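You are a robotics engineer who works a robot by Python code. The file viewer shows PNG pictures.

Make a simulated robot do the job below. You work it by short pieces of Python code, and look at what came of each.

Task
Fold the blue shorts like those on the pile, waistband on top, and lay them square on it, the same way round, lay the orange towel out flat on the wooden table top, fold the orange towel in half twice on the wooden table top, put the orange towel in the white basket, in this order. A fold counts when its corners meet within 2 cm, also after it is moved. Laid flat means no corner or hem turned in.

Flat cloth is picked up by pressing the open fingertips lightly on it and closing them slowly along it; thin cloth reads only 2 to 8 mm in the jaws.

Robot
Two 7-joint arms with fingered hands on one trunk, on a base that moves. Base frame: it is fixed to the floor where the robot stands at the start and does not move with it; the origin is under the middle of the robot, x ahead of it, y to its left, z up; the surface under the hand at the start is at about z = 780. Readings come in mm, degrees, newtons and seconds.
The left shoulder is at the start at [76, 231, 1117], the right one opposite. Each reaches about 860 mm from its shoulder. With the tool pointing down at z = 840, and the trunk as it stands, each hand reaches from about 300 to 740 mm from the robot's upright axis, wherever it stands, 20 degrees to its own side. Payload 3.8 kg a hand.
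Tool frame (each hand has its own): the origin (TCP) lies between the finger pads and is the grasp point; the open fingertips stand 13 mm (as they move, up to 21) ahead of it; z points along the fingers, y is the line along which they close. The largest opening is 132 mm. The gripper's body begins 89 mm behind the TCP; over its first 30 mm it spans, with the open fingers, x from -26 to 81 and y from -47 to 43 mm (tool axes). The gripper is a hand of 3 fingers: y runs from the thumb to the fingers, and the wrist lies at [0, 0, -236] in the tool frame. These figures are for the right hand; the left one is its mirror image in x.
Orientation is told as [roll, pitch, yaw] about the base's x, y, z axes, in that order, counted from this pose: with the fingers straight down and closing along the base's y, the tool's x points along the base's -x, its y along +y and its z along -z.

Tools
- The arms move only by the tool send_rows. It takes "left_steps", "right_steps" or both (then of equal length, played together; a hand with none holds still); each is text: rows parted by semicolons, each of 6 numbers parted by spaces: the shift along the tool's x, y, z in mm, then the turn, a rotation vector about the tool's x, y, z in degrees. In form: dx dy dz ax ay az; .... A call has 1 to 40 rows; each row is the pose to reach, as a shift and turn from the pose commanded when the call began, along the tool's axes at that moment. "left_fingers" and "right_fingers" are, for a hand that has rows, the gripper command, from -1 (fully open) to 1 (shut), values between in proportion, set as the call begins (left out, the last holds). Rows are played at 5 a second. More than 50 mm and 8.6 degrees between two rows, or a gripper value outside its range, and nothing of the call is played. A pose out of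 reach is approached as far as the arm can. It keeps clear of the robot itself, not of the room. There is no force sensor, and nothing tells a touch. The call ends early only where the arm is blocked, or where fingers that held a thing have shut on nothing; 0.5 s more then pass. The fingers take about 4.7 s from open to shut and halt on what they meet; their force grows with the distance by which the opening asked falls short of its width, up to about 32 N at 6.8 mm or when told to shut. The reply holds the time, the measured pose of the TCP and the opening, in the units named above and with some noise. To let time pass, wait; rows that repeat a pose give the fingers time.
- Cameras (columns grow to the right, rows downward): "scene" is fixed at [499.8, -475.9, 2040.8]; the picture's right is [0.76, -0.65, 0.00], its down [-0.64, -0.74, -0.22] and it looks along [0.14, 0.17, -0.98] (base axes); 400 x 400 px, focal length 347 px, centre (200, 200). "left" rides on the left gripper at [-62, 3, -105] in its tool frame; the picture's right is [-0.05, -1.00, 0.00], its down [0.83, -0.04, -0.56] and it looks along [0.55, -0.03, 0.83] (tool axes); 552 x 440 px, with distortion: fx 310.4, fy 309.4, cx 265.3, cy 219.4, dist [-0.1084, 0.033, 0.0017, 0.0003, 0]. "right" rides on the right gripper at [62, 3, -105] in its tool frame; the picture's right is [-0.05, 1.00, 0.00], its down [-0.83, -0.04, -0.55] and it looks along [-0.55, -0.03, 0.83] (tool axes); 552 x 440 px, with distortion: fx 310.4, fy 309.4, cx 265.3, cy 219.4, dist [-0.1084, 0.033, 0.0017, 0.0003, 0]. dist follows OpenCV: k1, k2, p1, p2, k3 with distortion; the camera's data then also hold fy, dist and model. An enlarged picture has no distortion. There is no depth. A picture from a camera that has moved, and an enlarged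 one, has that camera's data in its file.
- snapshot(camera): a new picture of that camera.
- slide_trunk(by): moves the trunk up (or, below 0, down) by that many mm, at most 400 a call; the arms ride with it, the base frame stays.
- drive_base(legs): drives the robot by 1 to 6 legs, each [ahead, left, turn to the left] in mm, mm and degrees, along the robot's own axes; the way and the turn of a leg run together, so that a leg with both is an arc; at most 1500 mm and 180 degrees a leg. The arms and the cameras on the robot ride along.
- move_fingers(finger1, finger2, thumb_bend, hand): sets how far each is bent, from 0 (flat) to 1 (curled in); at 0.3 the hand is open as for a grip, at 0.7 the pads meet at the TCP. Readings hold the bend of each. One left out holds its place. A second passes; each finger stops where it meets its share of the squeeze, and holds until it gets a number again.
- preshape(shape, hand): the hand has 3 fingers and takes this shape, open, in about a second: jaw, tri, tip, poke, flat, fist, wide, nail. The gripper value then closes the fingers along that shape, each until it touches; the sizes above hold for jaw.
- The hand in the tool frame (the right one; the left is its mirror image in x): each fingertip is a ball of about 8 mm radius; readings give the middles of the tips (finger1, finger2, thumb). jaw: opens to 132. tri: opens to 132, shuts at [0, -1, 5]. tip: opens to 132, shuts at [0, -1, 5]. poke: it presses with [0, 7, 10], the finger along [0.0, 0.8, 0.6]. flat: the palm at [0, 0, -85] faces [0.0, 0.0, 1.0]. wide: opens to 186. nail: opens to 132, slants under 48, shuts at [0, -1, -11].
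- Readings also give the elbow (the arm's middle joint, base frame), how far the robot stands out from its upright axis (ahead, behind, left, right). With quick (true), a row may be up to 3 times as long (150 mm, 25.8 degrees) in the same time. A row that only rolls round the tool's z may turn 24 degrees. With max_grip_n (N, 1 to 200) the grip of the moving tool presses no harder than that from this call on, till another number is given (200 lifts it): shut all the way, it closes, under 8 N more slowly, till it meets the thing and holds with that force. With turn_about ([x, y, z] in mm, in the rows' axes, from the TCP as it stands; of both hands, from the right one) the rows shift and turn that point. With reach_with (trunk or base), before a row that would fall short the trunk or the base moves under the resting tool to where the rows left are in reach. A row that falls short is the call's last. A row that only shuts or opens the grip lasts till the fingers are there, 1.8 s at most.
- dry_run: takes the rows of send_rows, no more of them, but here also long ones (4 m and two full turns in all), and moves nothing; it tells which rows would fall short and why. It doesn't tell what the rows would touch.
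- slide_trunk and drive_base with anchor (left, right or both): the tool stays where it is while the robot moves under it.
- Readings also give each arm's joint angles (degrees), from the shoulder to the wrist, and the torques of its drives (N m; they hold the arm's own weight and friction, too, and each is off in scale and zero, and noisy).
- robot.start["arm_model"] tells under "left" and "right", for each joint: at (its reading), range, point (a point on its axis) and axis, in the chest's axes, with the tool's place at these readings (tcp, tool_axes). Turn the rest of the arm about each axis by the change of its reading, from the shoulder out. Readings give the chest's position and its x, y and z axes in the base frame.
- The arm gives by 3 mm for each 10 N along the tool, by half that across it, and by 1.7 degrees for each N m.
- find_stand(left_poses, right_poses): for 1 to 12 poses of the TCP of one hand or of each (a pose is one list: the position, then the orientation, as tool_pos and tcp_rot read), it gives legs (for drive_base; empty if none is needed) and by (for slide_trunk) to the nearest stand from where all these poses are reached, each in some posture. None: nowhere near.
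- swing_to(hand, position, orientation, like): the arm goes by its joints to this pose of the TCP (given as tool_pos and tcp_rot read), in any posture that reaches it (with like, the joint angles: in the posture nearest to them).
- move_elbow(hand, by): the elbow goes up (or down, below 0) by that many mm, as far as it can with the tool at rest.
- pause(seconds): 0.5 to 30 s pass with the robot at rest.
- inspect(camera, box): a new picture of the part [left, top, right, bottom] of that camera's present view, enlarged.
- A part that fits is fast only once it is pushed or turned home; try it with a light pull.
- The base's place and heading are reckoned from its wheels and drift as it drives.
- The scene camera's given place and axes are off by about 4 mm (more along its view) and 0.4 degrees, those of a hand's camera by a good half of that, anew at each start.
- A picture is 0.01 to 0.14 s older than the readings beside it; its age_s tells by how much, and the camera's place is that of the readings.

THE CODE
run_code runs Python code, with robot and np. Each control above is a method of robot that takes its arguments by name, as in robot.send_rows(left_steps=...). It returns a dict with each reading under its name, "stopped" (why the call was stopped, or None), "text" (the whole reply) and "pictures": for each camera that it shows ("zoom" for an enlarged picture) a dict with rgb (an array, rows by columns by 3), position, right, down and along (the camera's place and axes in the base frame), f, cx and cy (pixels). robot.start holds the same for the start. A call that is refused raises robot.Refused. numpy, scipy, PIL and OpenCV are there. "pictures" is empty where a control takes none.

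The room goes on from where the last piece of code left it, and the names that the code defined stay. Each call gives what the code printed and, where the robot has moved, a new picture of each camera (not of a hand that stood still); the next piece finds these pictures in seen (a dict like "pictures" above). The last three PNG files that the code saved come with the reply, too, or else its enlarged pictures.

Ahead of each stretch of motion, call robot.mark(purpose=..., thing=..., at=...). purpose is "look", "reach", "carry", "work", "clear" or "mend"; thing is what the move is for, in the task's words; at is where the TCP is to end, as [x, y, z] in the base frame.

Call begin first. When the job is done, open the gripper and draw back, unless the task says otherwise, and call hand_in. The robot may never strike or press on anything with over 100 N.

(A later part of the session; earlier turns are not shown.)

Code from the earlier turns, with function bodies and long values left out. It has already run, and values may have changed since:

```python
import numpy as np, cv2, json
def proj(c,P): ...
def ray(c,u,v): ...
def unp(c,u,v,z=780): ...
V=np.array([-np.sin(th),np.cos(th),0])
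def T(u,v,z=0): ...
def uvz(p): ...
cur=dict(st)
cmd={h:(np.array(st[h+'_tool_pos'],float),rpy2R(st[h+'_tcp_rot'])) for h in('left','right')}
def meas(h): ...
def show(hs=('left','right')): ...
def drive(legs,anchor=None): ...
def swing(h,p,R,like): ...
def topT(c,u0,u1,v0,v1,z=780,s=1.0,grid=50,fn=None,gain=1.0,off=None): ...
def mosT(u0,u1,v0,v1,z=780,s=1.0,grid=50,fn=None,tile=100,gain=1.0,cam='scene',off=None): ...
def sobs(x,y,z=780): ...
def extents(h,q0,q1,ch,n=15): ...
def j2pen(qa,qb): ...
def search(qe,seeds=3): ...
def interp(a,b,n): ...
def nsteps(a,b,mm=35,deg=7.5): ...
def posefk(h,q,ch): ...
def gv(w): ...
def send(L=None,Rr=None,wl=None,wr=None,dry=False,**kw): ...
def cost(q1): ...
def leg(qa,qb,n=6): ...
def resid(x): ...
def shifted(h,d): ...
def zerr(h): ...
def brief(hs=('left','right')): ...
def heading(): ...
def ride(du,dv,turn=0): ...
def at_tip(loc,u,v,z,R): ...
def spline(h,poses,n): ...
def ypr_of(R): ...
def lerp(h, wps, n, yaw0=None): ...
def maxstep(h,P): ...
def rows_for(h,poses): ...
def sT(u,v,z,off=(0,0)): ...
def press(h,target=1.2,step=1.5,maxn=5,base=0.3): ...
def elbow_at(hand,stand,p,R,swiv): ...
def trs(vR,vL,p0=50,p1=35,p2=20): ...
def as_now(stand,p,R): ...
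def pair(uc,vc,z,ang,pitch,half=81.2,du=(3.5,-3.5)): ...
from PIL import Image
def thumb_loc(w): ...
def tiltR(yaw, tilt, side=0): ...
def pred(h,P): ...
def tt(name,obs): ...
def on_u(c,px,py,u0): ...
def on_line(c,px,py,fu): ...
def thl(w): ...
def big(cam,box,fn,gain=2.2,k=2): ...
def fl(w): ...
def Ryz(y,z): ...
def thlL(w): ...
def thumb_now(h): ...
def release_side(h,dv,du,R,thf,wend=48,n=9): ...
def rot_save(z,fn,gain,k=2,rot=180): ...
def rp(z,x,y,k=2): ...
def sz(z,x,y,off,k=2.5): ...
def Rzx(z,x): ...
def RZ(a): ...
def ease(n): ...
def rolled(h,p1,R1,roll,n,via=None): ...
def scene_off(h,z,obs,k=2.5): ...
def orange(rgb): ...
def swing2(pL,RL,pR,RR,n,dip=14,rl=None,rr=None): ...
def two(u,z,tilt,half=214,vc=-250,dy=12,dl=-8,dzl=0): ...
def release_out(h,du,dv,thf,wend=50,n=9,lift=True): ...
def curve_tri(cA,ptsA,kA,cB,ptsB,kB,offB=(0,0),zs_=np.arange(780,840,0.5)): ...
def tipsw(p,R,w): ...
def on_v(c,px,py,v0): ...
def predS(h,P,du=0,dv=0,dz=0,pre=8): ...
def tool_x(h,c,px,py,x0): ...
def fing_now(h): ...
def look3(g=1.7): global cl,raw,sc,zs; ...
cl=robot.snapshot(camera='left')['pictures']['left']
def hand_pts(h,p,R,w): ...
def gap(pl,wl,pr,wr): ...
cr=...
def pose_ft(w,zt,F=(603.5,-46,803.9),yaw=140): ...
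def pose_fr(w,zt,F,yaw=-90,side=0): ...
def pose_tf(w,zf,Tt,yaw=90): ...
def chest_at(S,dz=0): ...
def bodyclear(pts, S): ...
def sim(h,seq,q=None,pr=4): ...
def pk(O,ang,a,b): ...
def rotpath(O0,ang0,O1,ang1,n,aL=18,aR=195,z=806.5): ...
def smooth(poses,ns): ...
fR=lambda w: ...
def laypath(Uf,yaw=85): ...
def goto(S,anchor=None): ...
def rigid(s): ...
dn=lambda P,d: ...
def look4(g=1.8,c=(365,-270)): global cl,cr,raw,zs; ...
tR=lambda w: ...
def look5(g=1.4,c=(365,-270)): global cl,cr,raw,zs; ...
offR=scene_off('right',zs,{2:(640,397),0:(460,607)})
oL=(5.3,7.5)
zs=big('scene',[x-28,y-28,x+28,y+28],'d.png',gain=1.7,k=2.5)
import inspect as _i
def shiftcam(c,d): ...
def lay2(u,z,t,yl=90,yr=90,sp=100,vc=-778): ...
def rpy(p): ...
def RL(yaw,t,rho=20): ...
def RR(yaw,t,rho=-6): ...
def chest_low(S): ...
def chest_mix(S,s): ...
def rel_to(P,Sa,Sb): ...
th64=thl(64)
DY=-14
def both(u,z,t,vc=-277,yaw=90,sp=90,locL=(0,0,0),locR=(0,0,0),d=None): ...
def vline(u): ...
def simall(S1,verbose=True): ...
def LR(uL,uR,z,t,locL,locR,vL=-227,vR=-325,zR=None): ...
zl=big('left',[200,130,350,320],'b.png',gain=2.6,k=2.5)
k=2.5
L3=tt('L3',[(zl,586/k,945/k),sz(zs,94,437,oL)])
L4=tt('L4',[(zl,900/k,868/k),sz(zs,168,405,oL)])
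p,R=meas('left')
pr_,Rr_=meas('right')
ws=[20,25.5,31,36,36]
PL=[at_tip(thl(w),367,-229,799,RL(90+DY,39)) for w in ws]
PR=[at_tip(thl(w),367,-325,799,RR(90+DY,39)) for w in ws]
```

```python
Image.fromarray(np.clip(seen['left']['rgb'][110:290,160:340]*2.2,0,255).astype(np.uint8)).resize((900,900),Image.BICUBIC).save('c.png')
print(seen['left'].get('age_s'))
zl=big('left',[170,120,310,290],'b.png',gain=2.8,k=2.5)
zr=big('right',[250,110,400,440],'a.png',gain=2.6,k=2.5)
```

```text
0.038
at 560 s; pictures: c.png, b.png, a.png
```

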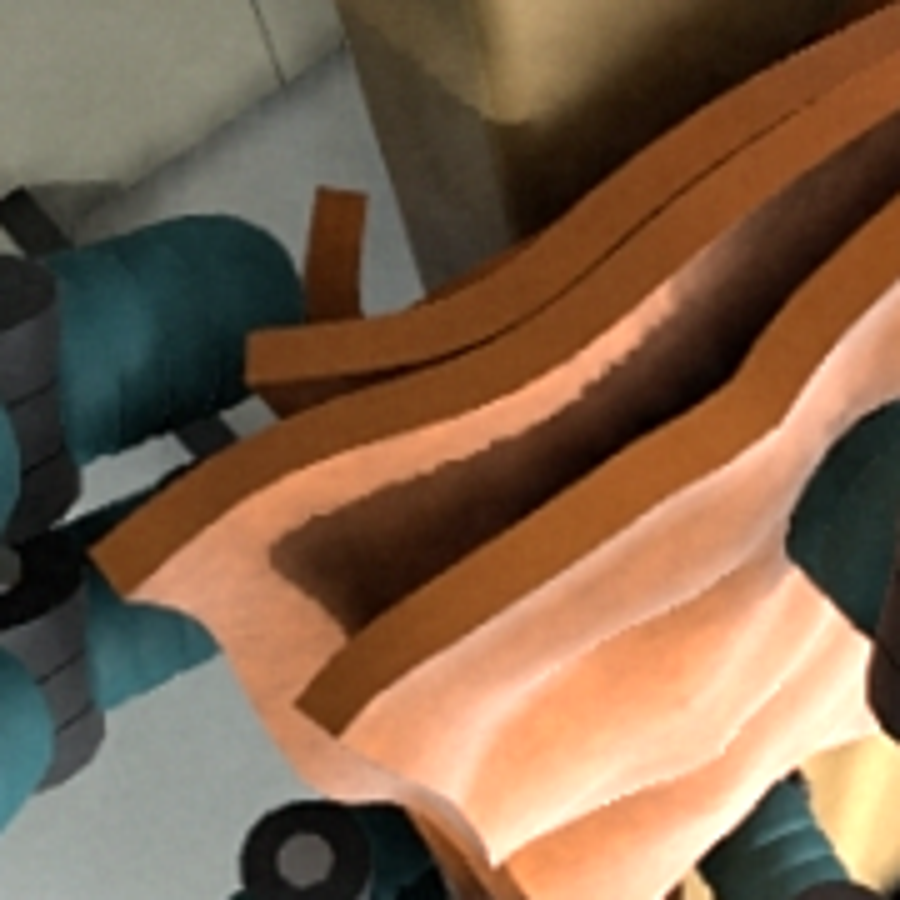

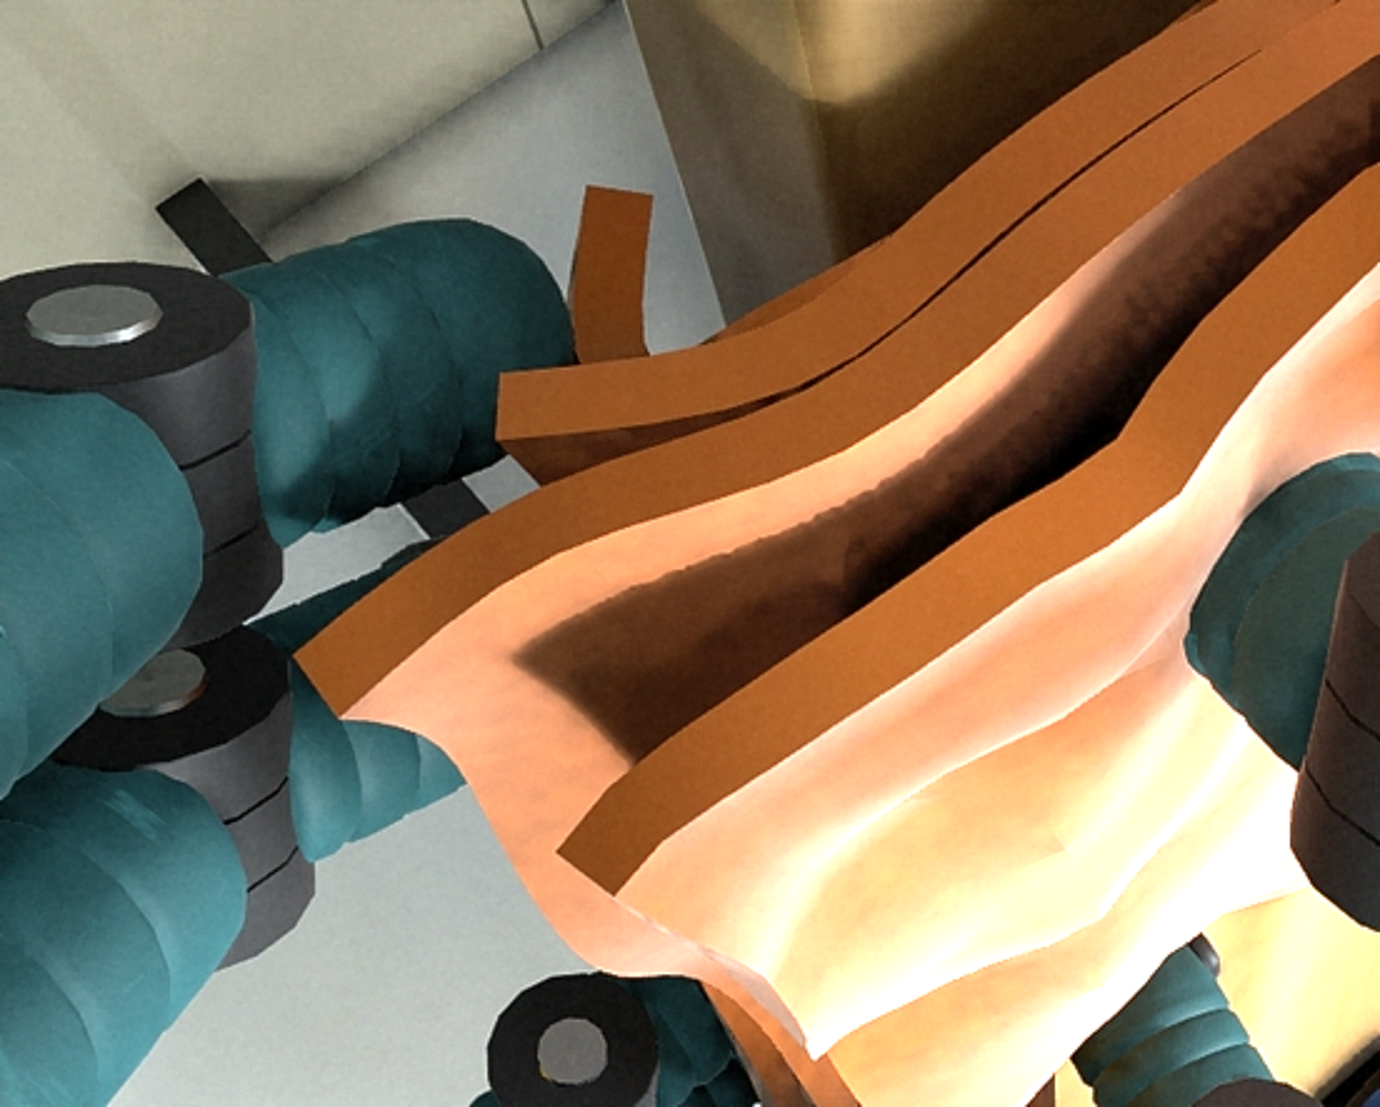

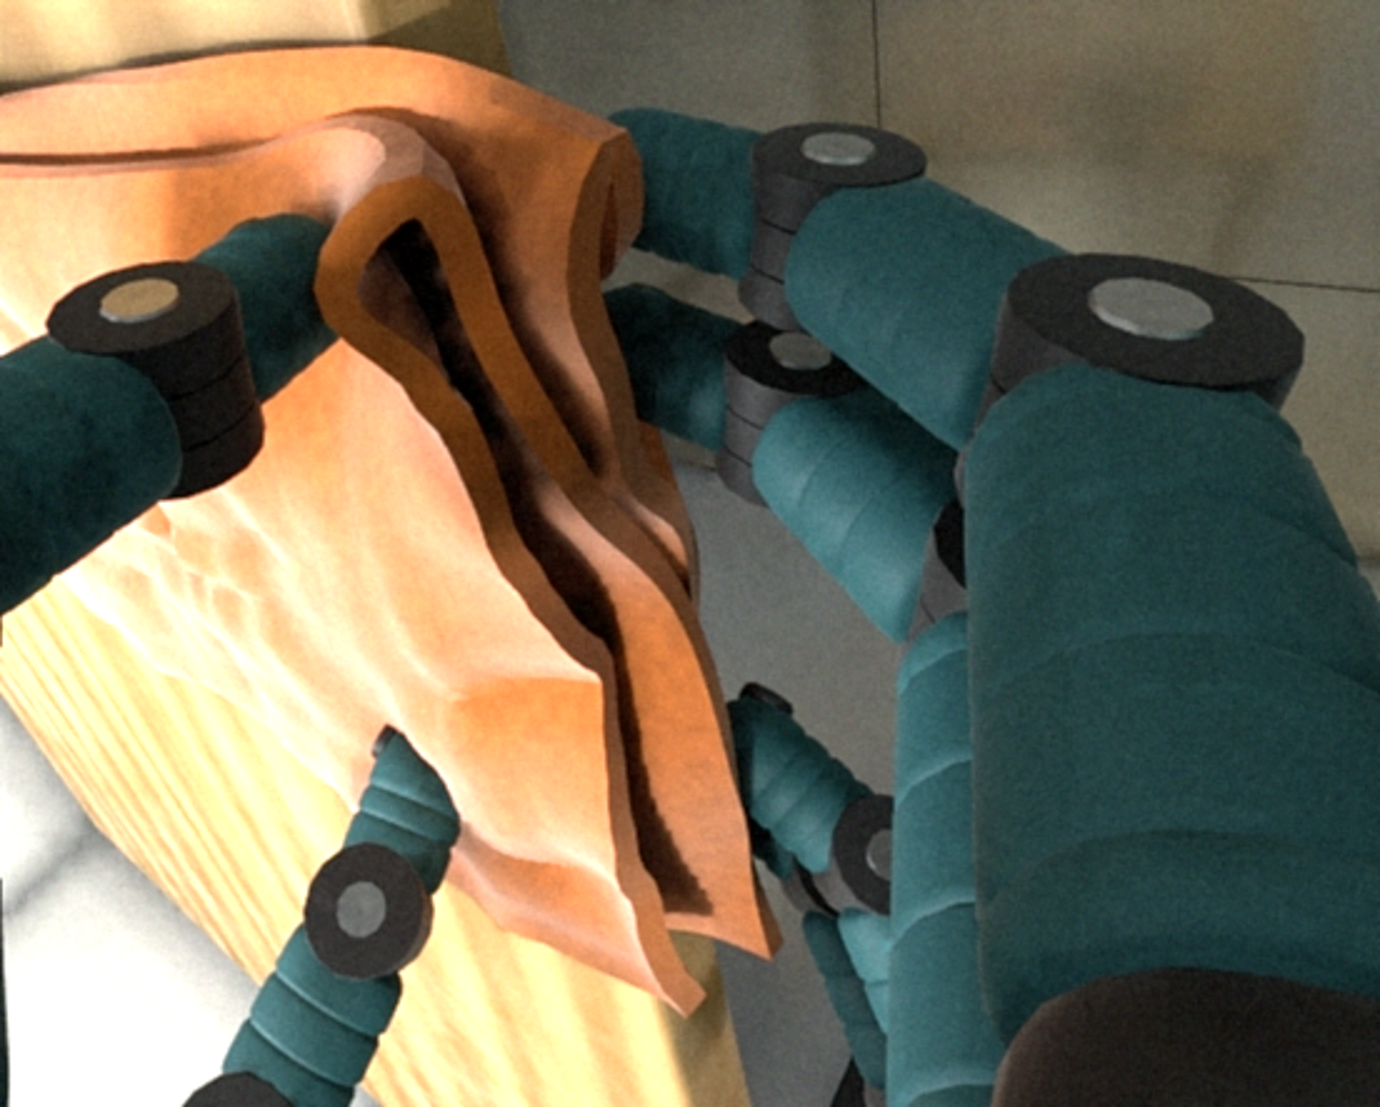

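```python
print(on_v(zl,620/k,190/k,-208))
ws=[41.6,47.2,52.8,58.4,64,64];ts=[39,40,41,43,45,46]
PL=[at_tip(thl(w),367.5,-229,798.5,RL(90+DY,t)) for w,t in zip(ws,ts)];PR=[at_tip(thl(w-3*(w<60)),367,-325,798.5,RR(90+DY,t)) for w,t in zip(ws,ts)]
robot.mark(purpose='mend',thing='orange towel',at=[float(x) for x in PR[-1][0]])
r=send(L=PL,Rr=PR,wl=64,wr=64);show()
look5(1.8,(390,-275))
```

```text
[346.0, -208.0, 765.0]
t 561.9 stopped None base [-17.6, -161.8, -6.5] chest [-34.1, -162.0, 1183.6]
left uvz [ 338.4 -220.   773.4] err [ 0.7 -0.3  1.5] 0.1 w 63.8 q [45.0, 32.0, -84.0, 120.0, -6.0, -63.0, -94.0] elb [220. 194. 961.]
   tips [[-12.7, 38.5, 5.3], [11.6, 39.9, 5.1], [-0.3, -41.9, 3.8]] tq [9.41, 0.84, 3.86, 5.06, -0.48, 0.14, 0.08]
right uvz [ 337.4 -317.7  773.9] err [ 1.  -0.3  1.7] 0.4 w 65.3 q [62.0, 43.0, -109.0, 132.0, -2.0, -99.0, -50.0] elb [ 270. -559. 1048.]
   tips [[11.4, 40.3, 5.2], [-11.8, 40.1, 5.6], [-0.2, -42.3, 4.7]] tq [10.15, 2.35, 2.49, 3.01, 0.03, -0.03, 0.0]
at 562 s; pictures: scene, right, left, a.png, b.png, c.png
```

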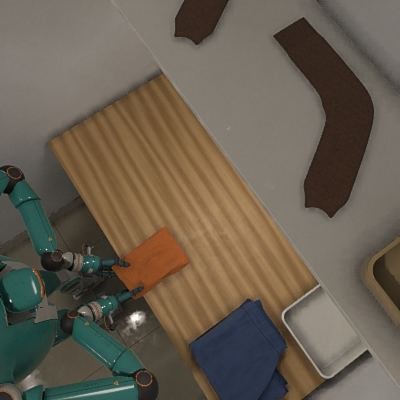

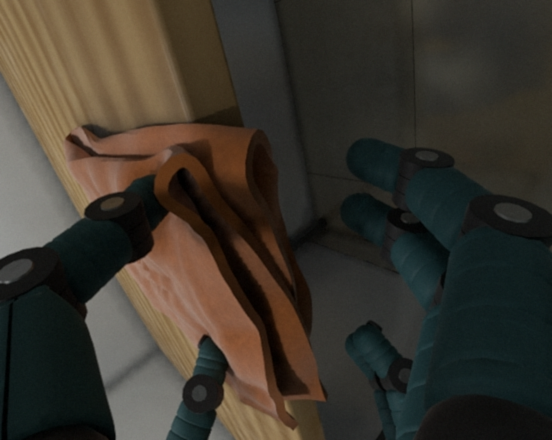

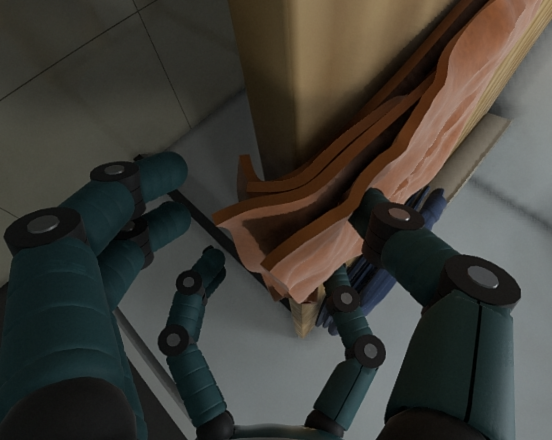

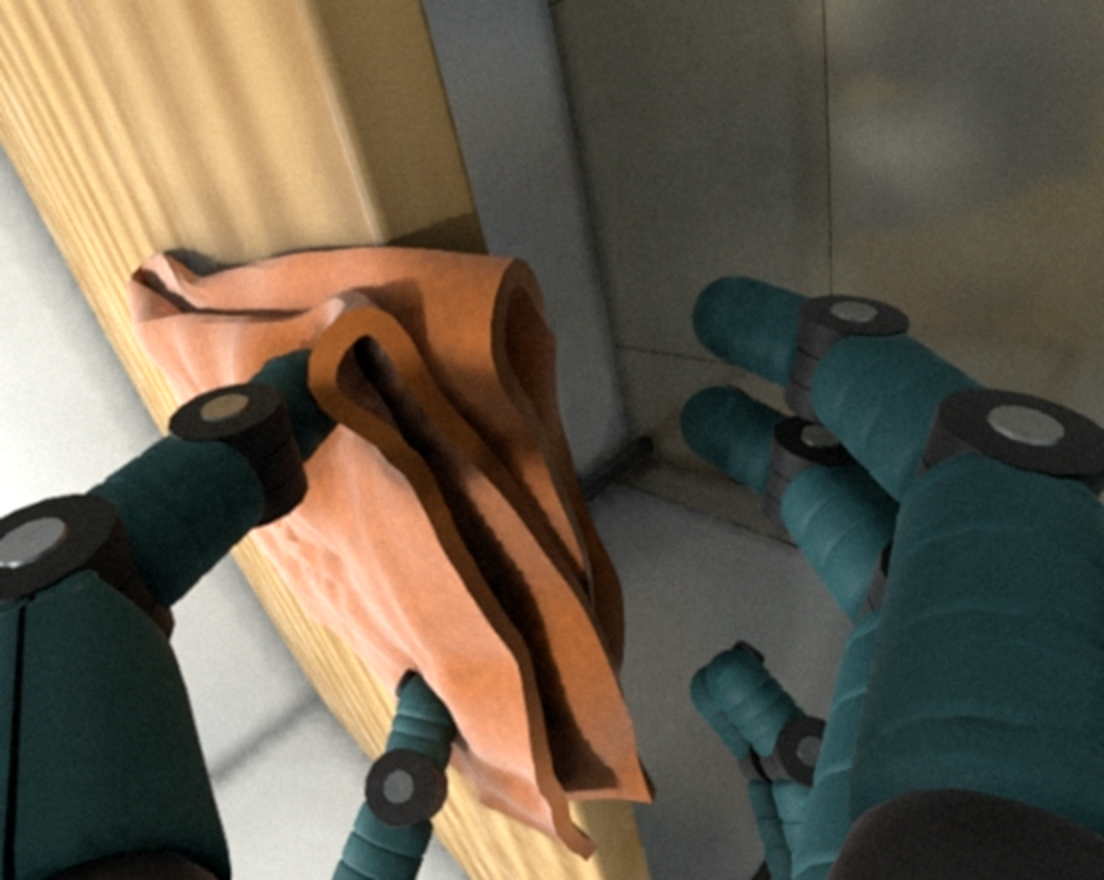

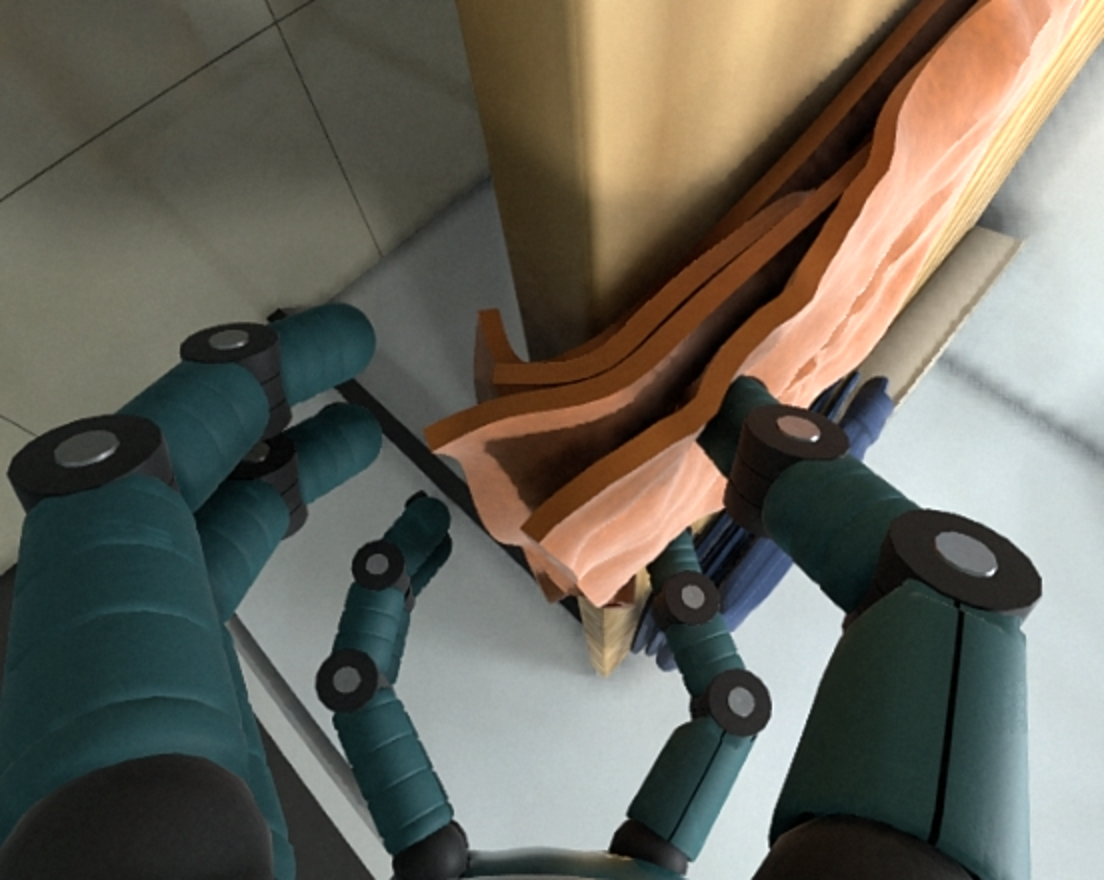

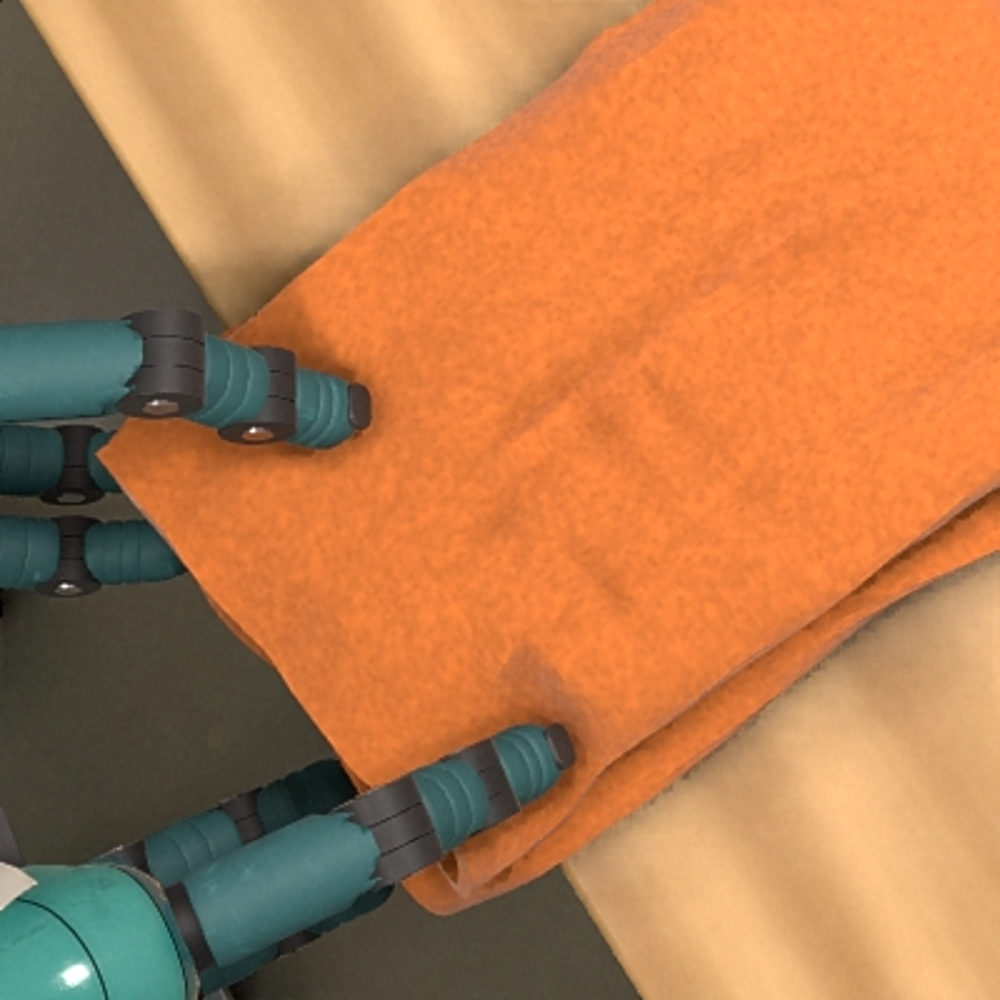

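```python
zl=big('left',[190,120,330,320],'b.png',gain=2.8,k=2.5)
zr=big('right',[220,110,380,420],'a.png',gain=2.8,k=2.5)
for v in (-204,-208,-212): print(v,on_v(cl,490/2,310/2,v))
print('L2',on_v(cl,494/2,374/2,-200),'L3',on_v(cl,432/2,440/2,-200),'L4',on_v(cl,532/2,536/2,-205))
print('table bottom edge',on_u(cl,520/2,320/2,362),on_u(cl,470/2,60/2,362),'top',on_u(cl,597/2,320/2,362))
print(uvz(cl['position']).round(),uvz(cr['position']).round())
```

```text
-204 [342.0, -204.0, 761.0]
-208 [344.0, -208.0, 758.0]
-212 [346.0, -212.0, 755.0]
L2 [332.0, -200.0, 774.0] L3 [317.0, -200.0, 775.0] L4 [317.0, -205.0, 796.0]
table bottom edge [362.0, -245.0, 741.0] [362.0, -172.0, 744.0] top [362.0, -221.0, 769.0]
[ 305. -115.  824.] [ 250. -371.  839.]
at 562 s; pictures: b.png, a.png
```

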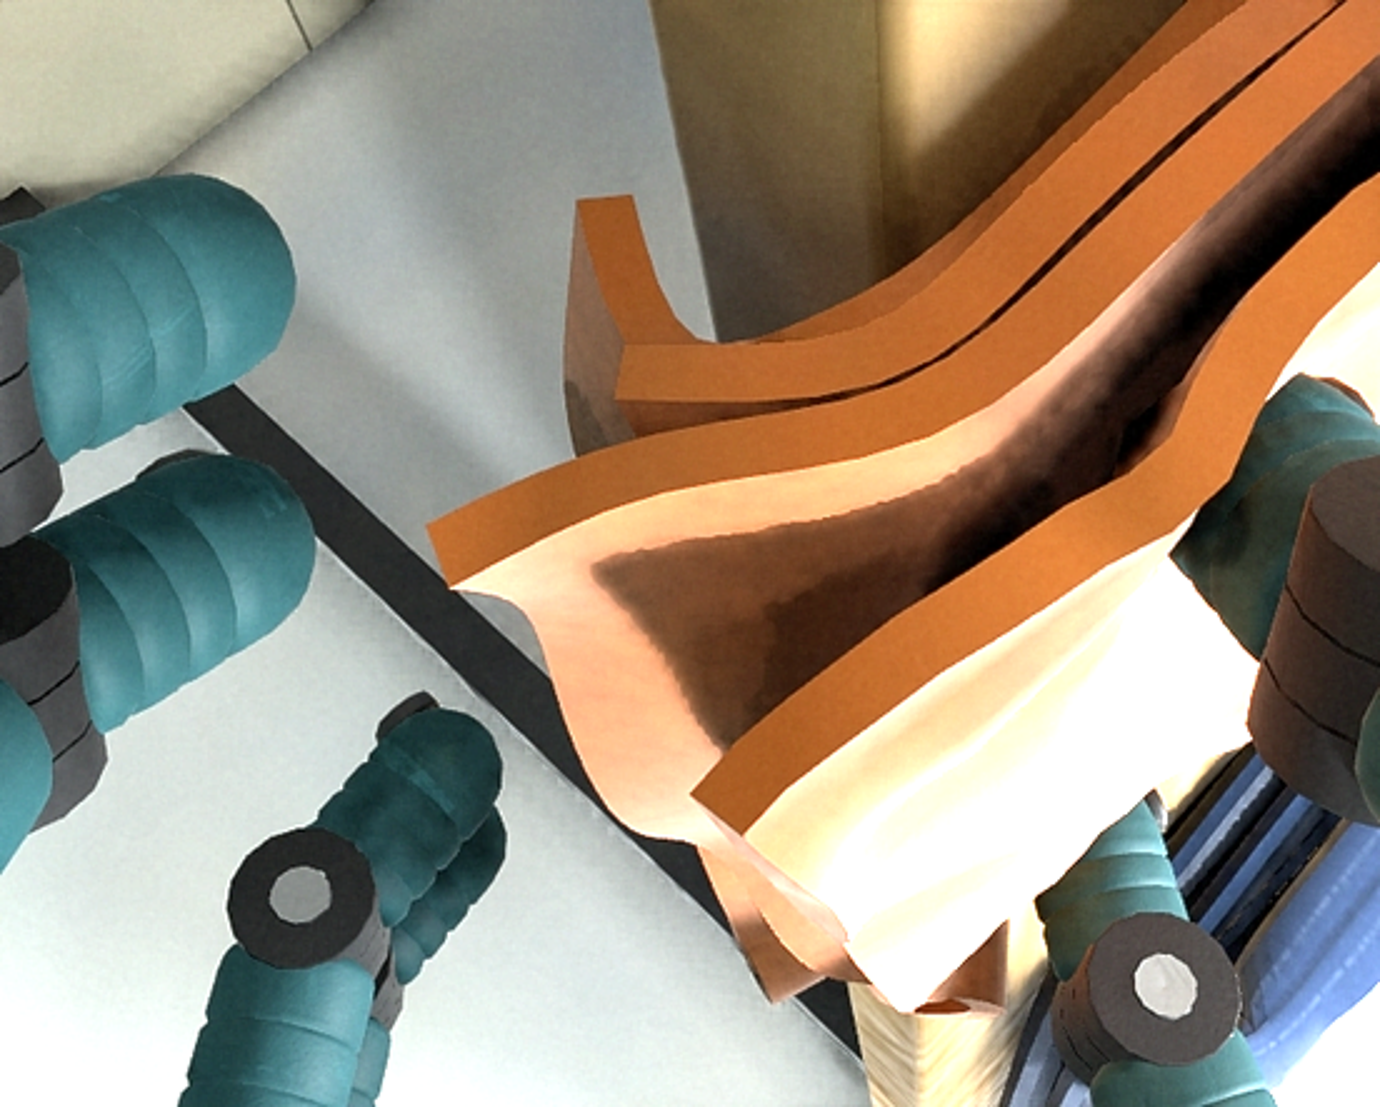

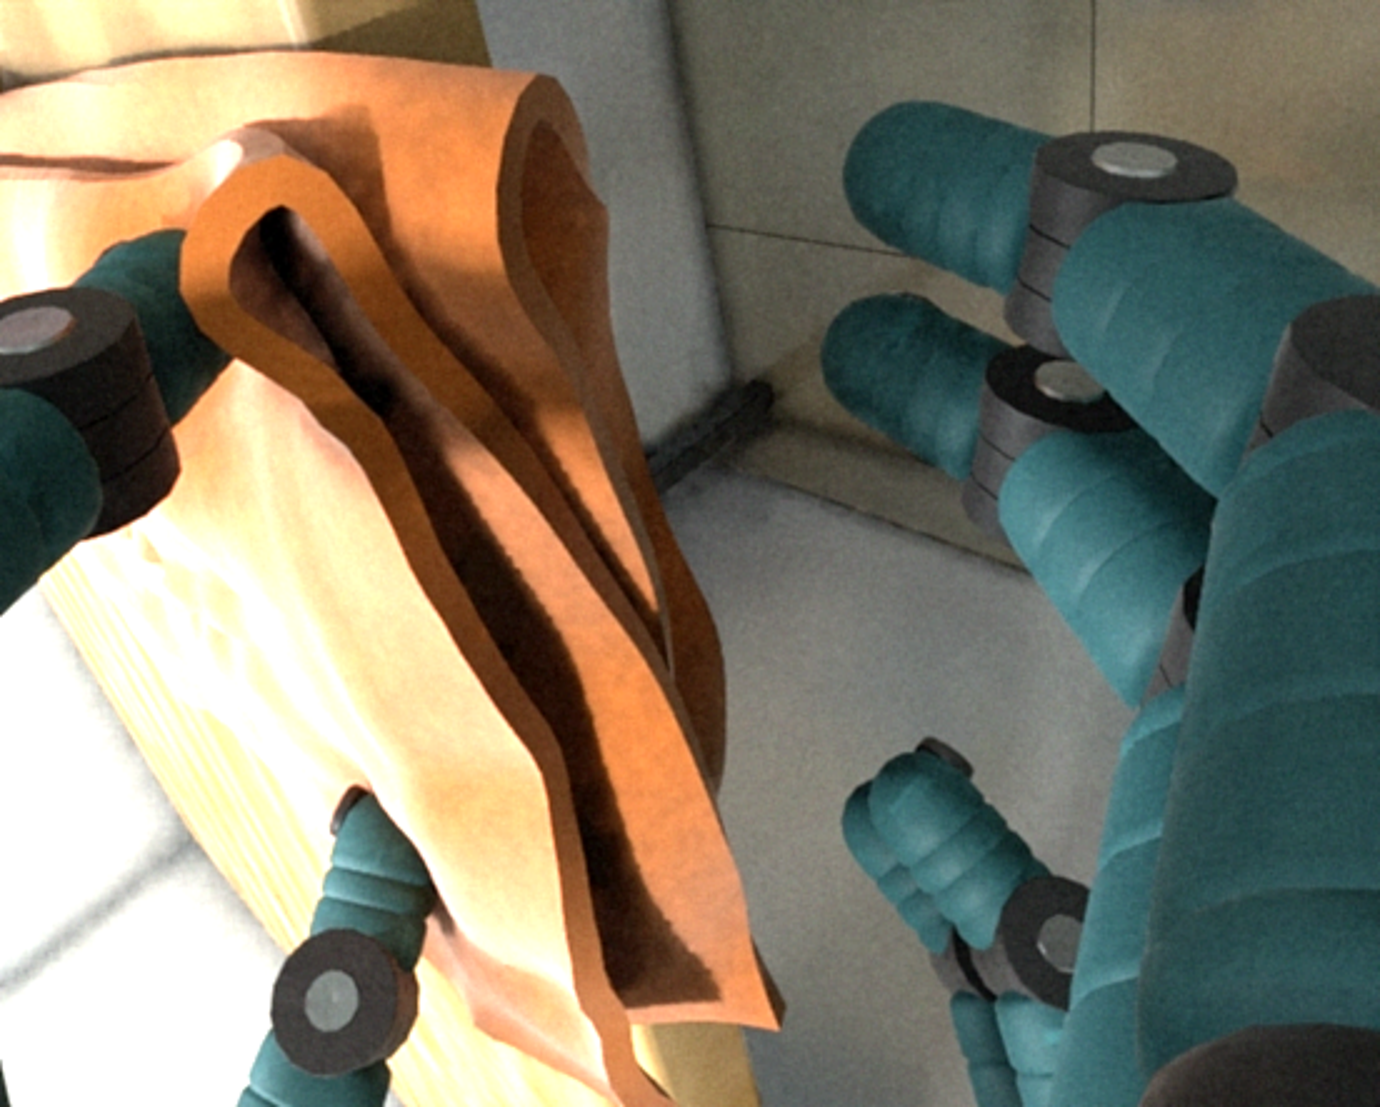

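```python
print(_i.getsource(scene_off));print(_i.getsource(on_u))
for h in ('left','right'):
    p,R=meas(h)
    for t_ in cur[h+'_fingertips']:
        P=p+R@np.array(t_);o=oL if h=='left' else offR
        x,y=proj(zs,P-T(o[0],o[1],0));print(h,uvz(P).round(1),round(x*2.5),round(y*2.5))
for U in (352,355,358,361):
    print(U,'L bottom',on_u(cl,520/2,320/2,U),on_u(cl,470/2,60/2,U),'top',on_u(cl,597/2,320/2,U),'R bottom',on_u(cr,487/2,250/2,U),on_u(cr,428/2,5/2,U),'top',on_u(cr,385/2,243/2,U))
print('scene edge',[uvz(unp(zs,x/2.5,y/2.5,778)).round(1).tolist() for x,y in [(20,0),(215,320),(565,865),(645,995)]])
zz=big('scene',[108,250,138,280],'c.png',gain=2.0,k=2.5)
```

```text
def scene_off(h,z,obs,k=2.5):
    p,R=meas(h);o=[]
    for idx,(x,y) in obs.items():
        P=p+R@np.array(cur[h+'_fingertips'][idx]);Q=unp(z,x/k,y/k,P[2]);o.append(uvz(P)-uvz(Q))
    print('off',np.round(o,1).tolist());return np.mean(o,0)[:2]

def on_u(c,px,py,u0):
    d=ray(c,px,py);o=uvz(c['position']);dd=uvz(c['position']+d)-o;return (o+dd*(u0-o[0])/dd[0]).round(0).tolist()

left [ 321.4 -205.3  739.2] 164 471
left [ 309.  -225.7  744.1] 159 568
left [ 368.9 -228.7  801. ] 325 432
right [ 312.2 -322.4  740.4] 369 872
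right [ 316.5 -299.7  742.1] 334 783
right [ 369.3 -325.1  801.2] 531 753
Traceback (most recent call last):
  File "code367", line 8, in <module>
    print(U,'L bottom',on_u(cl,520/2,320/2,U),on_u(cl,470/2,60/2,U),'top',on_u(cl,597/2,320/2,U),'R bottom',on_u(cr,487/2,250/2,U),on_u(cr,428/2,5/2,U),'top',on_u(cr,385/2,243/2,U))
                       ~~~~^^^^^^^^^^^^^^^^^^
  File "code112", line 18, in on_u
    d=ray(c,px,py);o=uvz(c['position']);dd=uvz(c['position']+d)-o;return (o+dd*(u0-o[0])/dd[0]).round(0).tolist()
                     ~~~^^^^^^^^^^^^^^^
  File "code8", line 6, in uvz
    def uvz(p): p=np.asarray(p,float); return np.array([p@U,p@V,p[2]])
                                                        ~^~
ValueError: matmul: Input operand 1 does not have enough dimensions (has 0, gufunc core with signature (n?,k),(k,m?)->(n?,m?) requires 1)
at 562 s; pictures: none, as the robot has not moved
```

```python
U=np.cross(V,[0,0,1.0]);print(U,V,uvz(cmd['left'][0]).round(1))
for uu in (352,355,358,361):
    print(uu,'L bottom',on_u(cl,520/2,320/2,uu),on_u(cl,470/2,60/2,uu),'top',on_u(cl,597/2,320/2,uu),'R bottom',on_u(cr,487/2,250/2,uu),on_u(cr,428/2,5/2,uu),'top',on_u(cr,385/2,243/2,uu))
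print('scene edge',[uvz(unp(zs,x/2.5,y/2.5,778)).round(1).tolist() for x,y in [(20,0),(215,320),(565,865),(645,995)]])
print(scene_off('left',zs,{2:(335,416)}),scene_off('right',zs,{2:(537,750)}))
zz=big('scene',[108,250,138,280],'c.png',gain=2.0,k=2.5)
```

```text
[ 0.99357186 -0.11320321  0.        ] [0.11320321 0.99357186 0.        ] [ 337.7 -219.7  771.9]
352 L bottom [352.0, -222.0, 755.0] [352.0, -162.0, 758.0] top [352.0, -202.0, 778.0] R bottom [352.0, -346.0, 765.0] [352.0, -390.0, 764.0] top [352.0, -354.0, 786.0]
355 L bottom [355.0, -229.0, 751.0] [355.0, -165.0, 754.0] top [355.0, -208.0, 776.0] R bottom [355.0, -345.0, 763.0] [355.0, -390.0, 762.0] top [355.0, -354.0, 785.0]
358 L bottom [358.0, -235.0, 747.0] [358.0, -168.0, 749.0] top [358.0, -213.0, 773.0] R bottom [358.0, -344.0, 760.0] [358.0, -391.0, 760.0] top [358.0, -353.0, 783.0]
361 L bottom [361.0, -242.0, 742.0] [361.0, -171.0, 745.0] top [361.0, -219.0, 770.0] R bottom [361.0, -344.0, 758.0] [361.0, -391.0, 757.0] top [361.0, -353.0, 781.0]
scene edge [[353.0, -100.9, 778.0], [352.1, -195.0, 778.0], [354.1, -351.9, 778.0], [353.9, -387.8, 778.0]]
off [[1.4, 5.8, 0.0]]
off [[3.0, 2.1, 0.0]]
[1.35801548 5.83793682] [3.04287342 2.14286661]
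at 562 s; pictures: c.png
```

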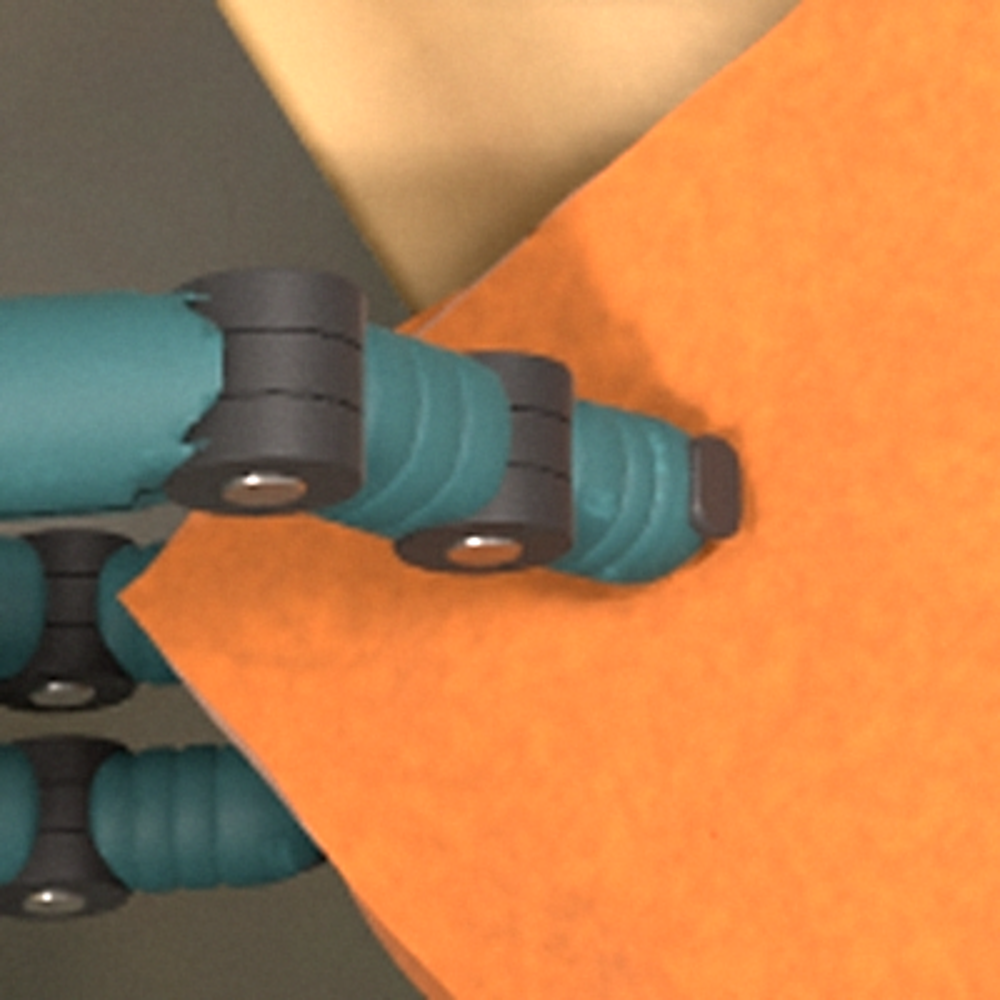

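```python
def on_tool_x(c,h,px,py,x0):
    p,R=meas(h);d=R.T@ray(c,px,py);o=R.T@(np.array(c['position'])-p);return (o+d*(x0-o[0])/d[0]).round(1)
print('own cam: distal joint',on_tool_x(cl,'left',228/2,340/2,-21),'middle joint',on_tool_x(cl,'left',85/2,448/2,-23),'tip',on_tool_x(cl,'left',343/2,337/2,-12))
print('other cam: distal',on_tool_x(cl,'right',378/2,565/2,-21),'mid',on_tool_x(cl,'right',346/2,679/2,-23),'base',on_tool_x(cl,'right',428/2,860/2,-23),'tip',on_tool_x(cl,'right',428/2,515/2,-12))
def RL2(t,dy=-8,rho=3): return RL(90+dy,t,rho)
def RR2(t,dy=-8,rho=-8): return RR(90+dy,t,rho)
for t,w,(u,z) in [(46,64,(315,740)),(50,72,(352,744)),(50,64,(330,765)),(45,12,(335,778))]:
    a=at_tip(fl(w),u,-224,z,RL2(t));b=at_tip(thl(w),366,-325,799,RR2(46))
    print(t,w,gap(a,w,b,w),'wrist',uvz(a[0]+a[1]@np.array([0,0,-236.])).round())
PLt=spline('left',[at_tip(th64,362,-229,798.5,RL2(46)),at_tip(fl(72),352,-224,744,RL2(50)),at_tip(fl(64),330,-224,765,RL2(50)),at_tip(fl(12),335,-224,778,RL2(45))],[3,3,2,2])
PRt=spline('right',[at_tip(th64,366,-325,798.5,RR2(46))],[3])
r=send(L=PLt,Rr=PRt,dry=True);pred('left',PLt)
```

```text
own cam: distal joint [-21.   47.8 -20. ] middle joint [-23.   50.3 -52.1] tip [-12.   36.6   1.7]
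other cam: distal [-21.   58.  -15.3] mid [-23.   61.9 -48.2] base [-23.   36.  -89.6] tip [-12.   46.2   5. ]
46 64 -13.0 wrist [ 173. -191.  935.]
50 72 1.4 wrist [ 199. -190.  932.]
50 64 -7.0 wrist [ 174. -189.  950.]
45 12 -4.0 wrist [ 178. -189.  958.]
every row is in reach
left fingertips at the last pose, as now bent (base frame): [[294.0, -245.0, 761.0], [286.0, -268.0, 761.0], [345.0, -271.0, 820.0]]
right fingertips at the last pose, as now bent (base frame): [[272.0, -362.0, 741.0], [276.0, -339.0, 742.0], [329.0, -365.0, 802.0]]
left [ 333. -221.  772.] [ 43.  27. -84. 119.  -8. -75. -94.] 0.0 elb [215. 168. 944.]
left [ 331. -222.  772.] [ 42.  21. -84. 117.  -9. -85. -93.] 0.0 elb [211. 138. 931.]
left [ 331. -224.  772.] [ 42.  15. -84. 113. -11. -94. -93.] 0.0 elb [206. 108. 923.]
left [ 343. -226.  773.] [ 43.  15. -83. 112. -11. -93. -93.] 0.0 elb [210. 107. 925.]
left [ 364. -227.  776.] [ 44.  16. -82. 110. -11. -91. -93.] 0.0 elb [218. 108. 931.]
left [ 376. -227.  780.] [ 45.  16. -82. 109. -11. -90. -93.] 0.0 elb [222. 108. 935.]
left [ 366. -227.  790.] [ 45.  16. -82. 112. -12. -92. -93.] 0.0 elb [221. 107. 934.]
left [ 352. -227.  798.] [ 44.  15. -83. 114. -12. -95. -94.] 0.0 elb [218. 106. 932.]
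left [ 345. -226.  797.] [ 44.  15. -82. 115. -10. -96. -94.] 0.0 elb [217. 105. 931.]
left [ 341. -225.  791.] [ 44.  15. -81. 115.  -7. -96. -95.] 0.0 elb [216. 106. 930.]
left [ 341. -225.  791.] [ 44.  15. -81. 115.  -7. -96. -95.] 0.0 elb [216. 106. 930.]
at 562 s; pictures: scene
```

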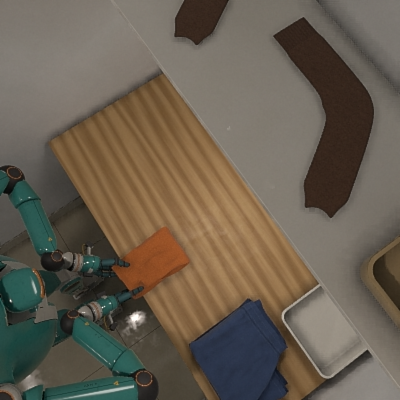

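```python
mosT(120,400,-420,-60,z=880,s=3.2,fn='c.png',gain=1.8)
print(gap(meas('left'),64,meas('right'),64))
for h,s in (('left',-1),('right',1)):
    p,R=meas(h);print(h,[uvz(p+R@np.array(x,float)).round().tolist() for x in [(-45*s,0,-115),(0,0,-115),(0,0,-236)]])
```

```text
25.5
left [[252.0, -201.0, 859.0], [273.0, -163.0, 848.0], [203.0, -103.0, 927.0]]
right [[262.0, -266.0, 857.0], [254.0, -310.0, 853.0], [167.0, -302.0, 936.0]]
at 562 s; pictures: c.png
```

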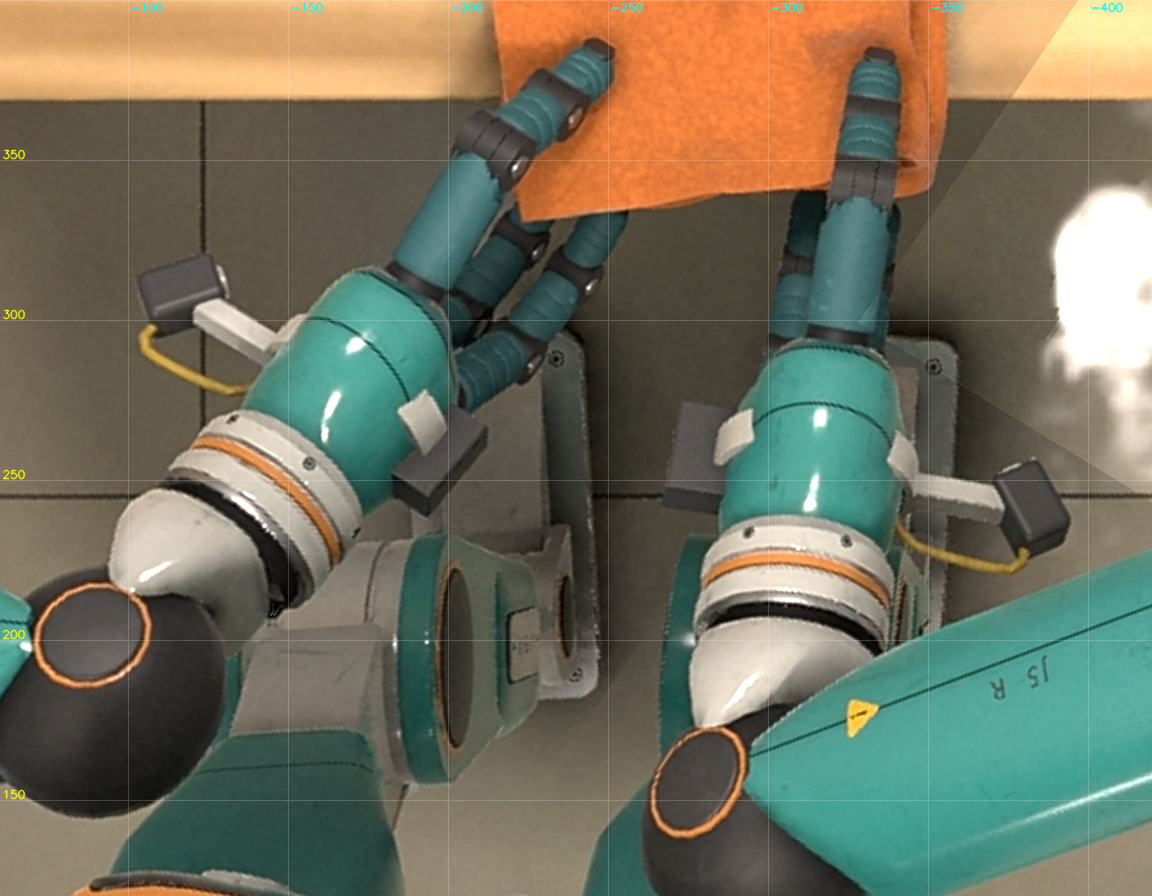

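```python
PL=spline('left',[at_tip(th64,362.5,-229,798,RL2(46))],[3])
PR=spline('right',[at_tip(th64,367,-325,798.5,RR2(46))],[3])
robot.mark(purpose='mend',thing='orange towel',at=[float(x) for x in at_tip(fl(76),350,-224,737,RL2(50))[0]])
r=send(L=PL,Rr=PR)
PL=[at_tip(thl(69.6),364,-229,803,RL2(47.5)),at_tip(thl(75),372,-230,807,RL2(49)),at_tip(fl(76),328,-224,737,RL2(50)),at_tip(fl(76),341,-224,737,RL2(50)),at_tip(fl(76),350,-224,737,RL2(50))]
r=send(L=PL,wl=76);show()
look5(1.8,(390,-275))
```

```text
t 564.3 stopped None base [-17.6, -161.7, -6.5] chest [-34.2, -161.9, 1183.6]
left uvz [ 376.6 -227.5  776.6] err [ 1.2 -0.2  1.7] 0.2 w 76.3 q [45.0, 16.0, -82.0, 108.0, -11.0, -89.0, -92.0] elb [222. 107. 935.]
   tips [[-11.6, 46.3, 5.2], [11.9, 45.6, 4.4], [-0.2, -46.5, 3.7]] tq [10.06, -2.49, 4.56, 5.6, -0.75, 0.1, 0.0]
right uvz [ 335.6 -321.3  774. ] err [-0.2 -0.4  1.9] 0.4 w 63.6 q [63.0, 48.0, -114.0, 134.0, -8.0, -91.0, -52.0] elb [ 266. -579. 1066.]
   tips [[11.4, 40.3, 5.2], [-11.8, 40.1, 5.6], [-0.4, -40.8, 4.1]] tq [10.28, 3.04, 2.45, 2.62, 0.04, 0.13, -0.05]
at 564 s; pictures: scene, right, left, a.png, b.png, c.png
```

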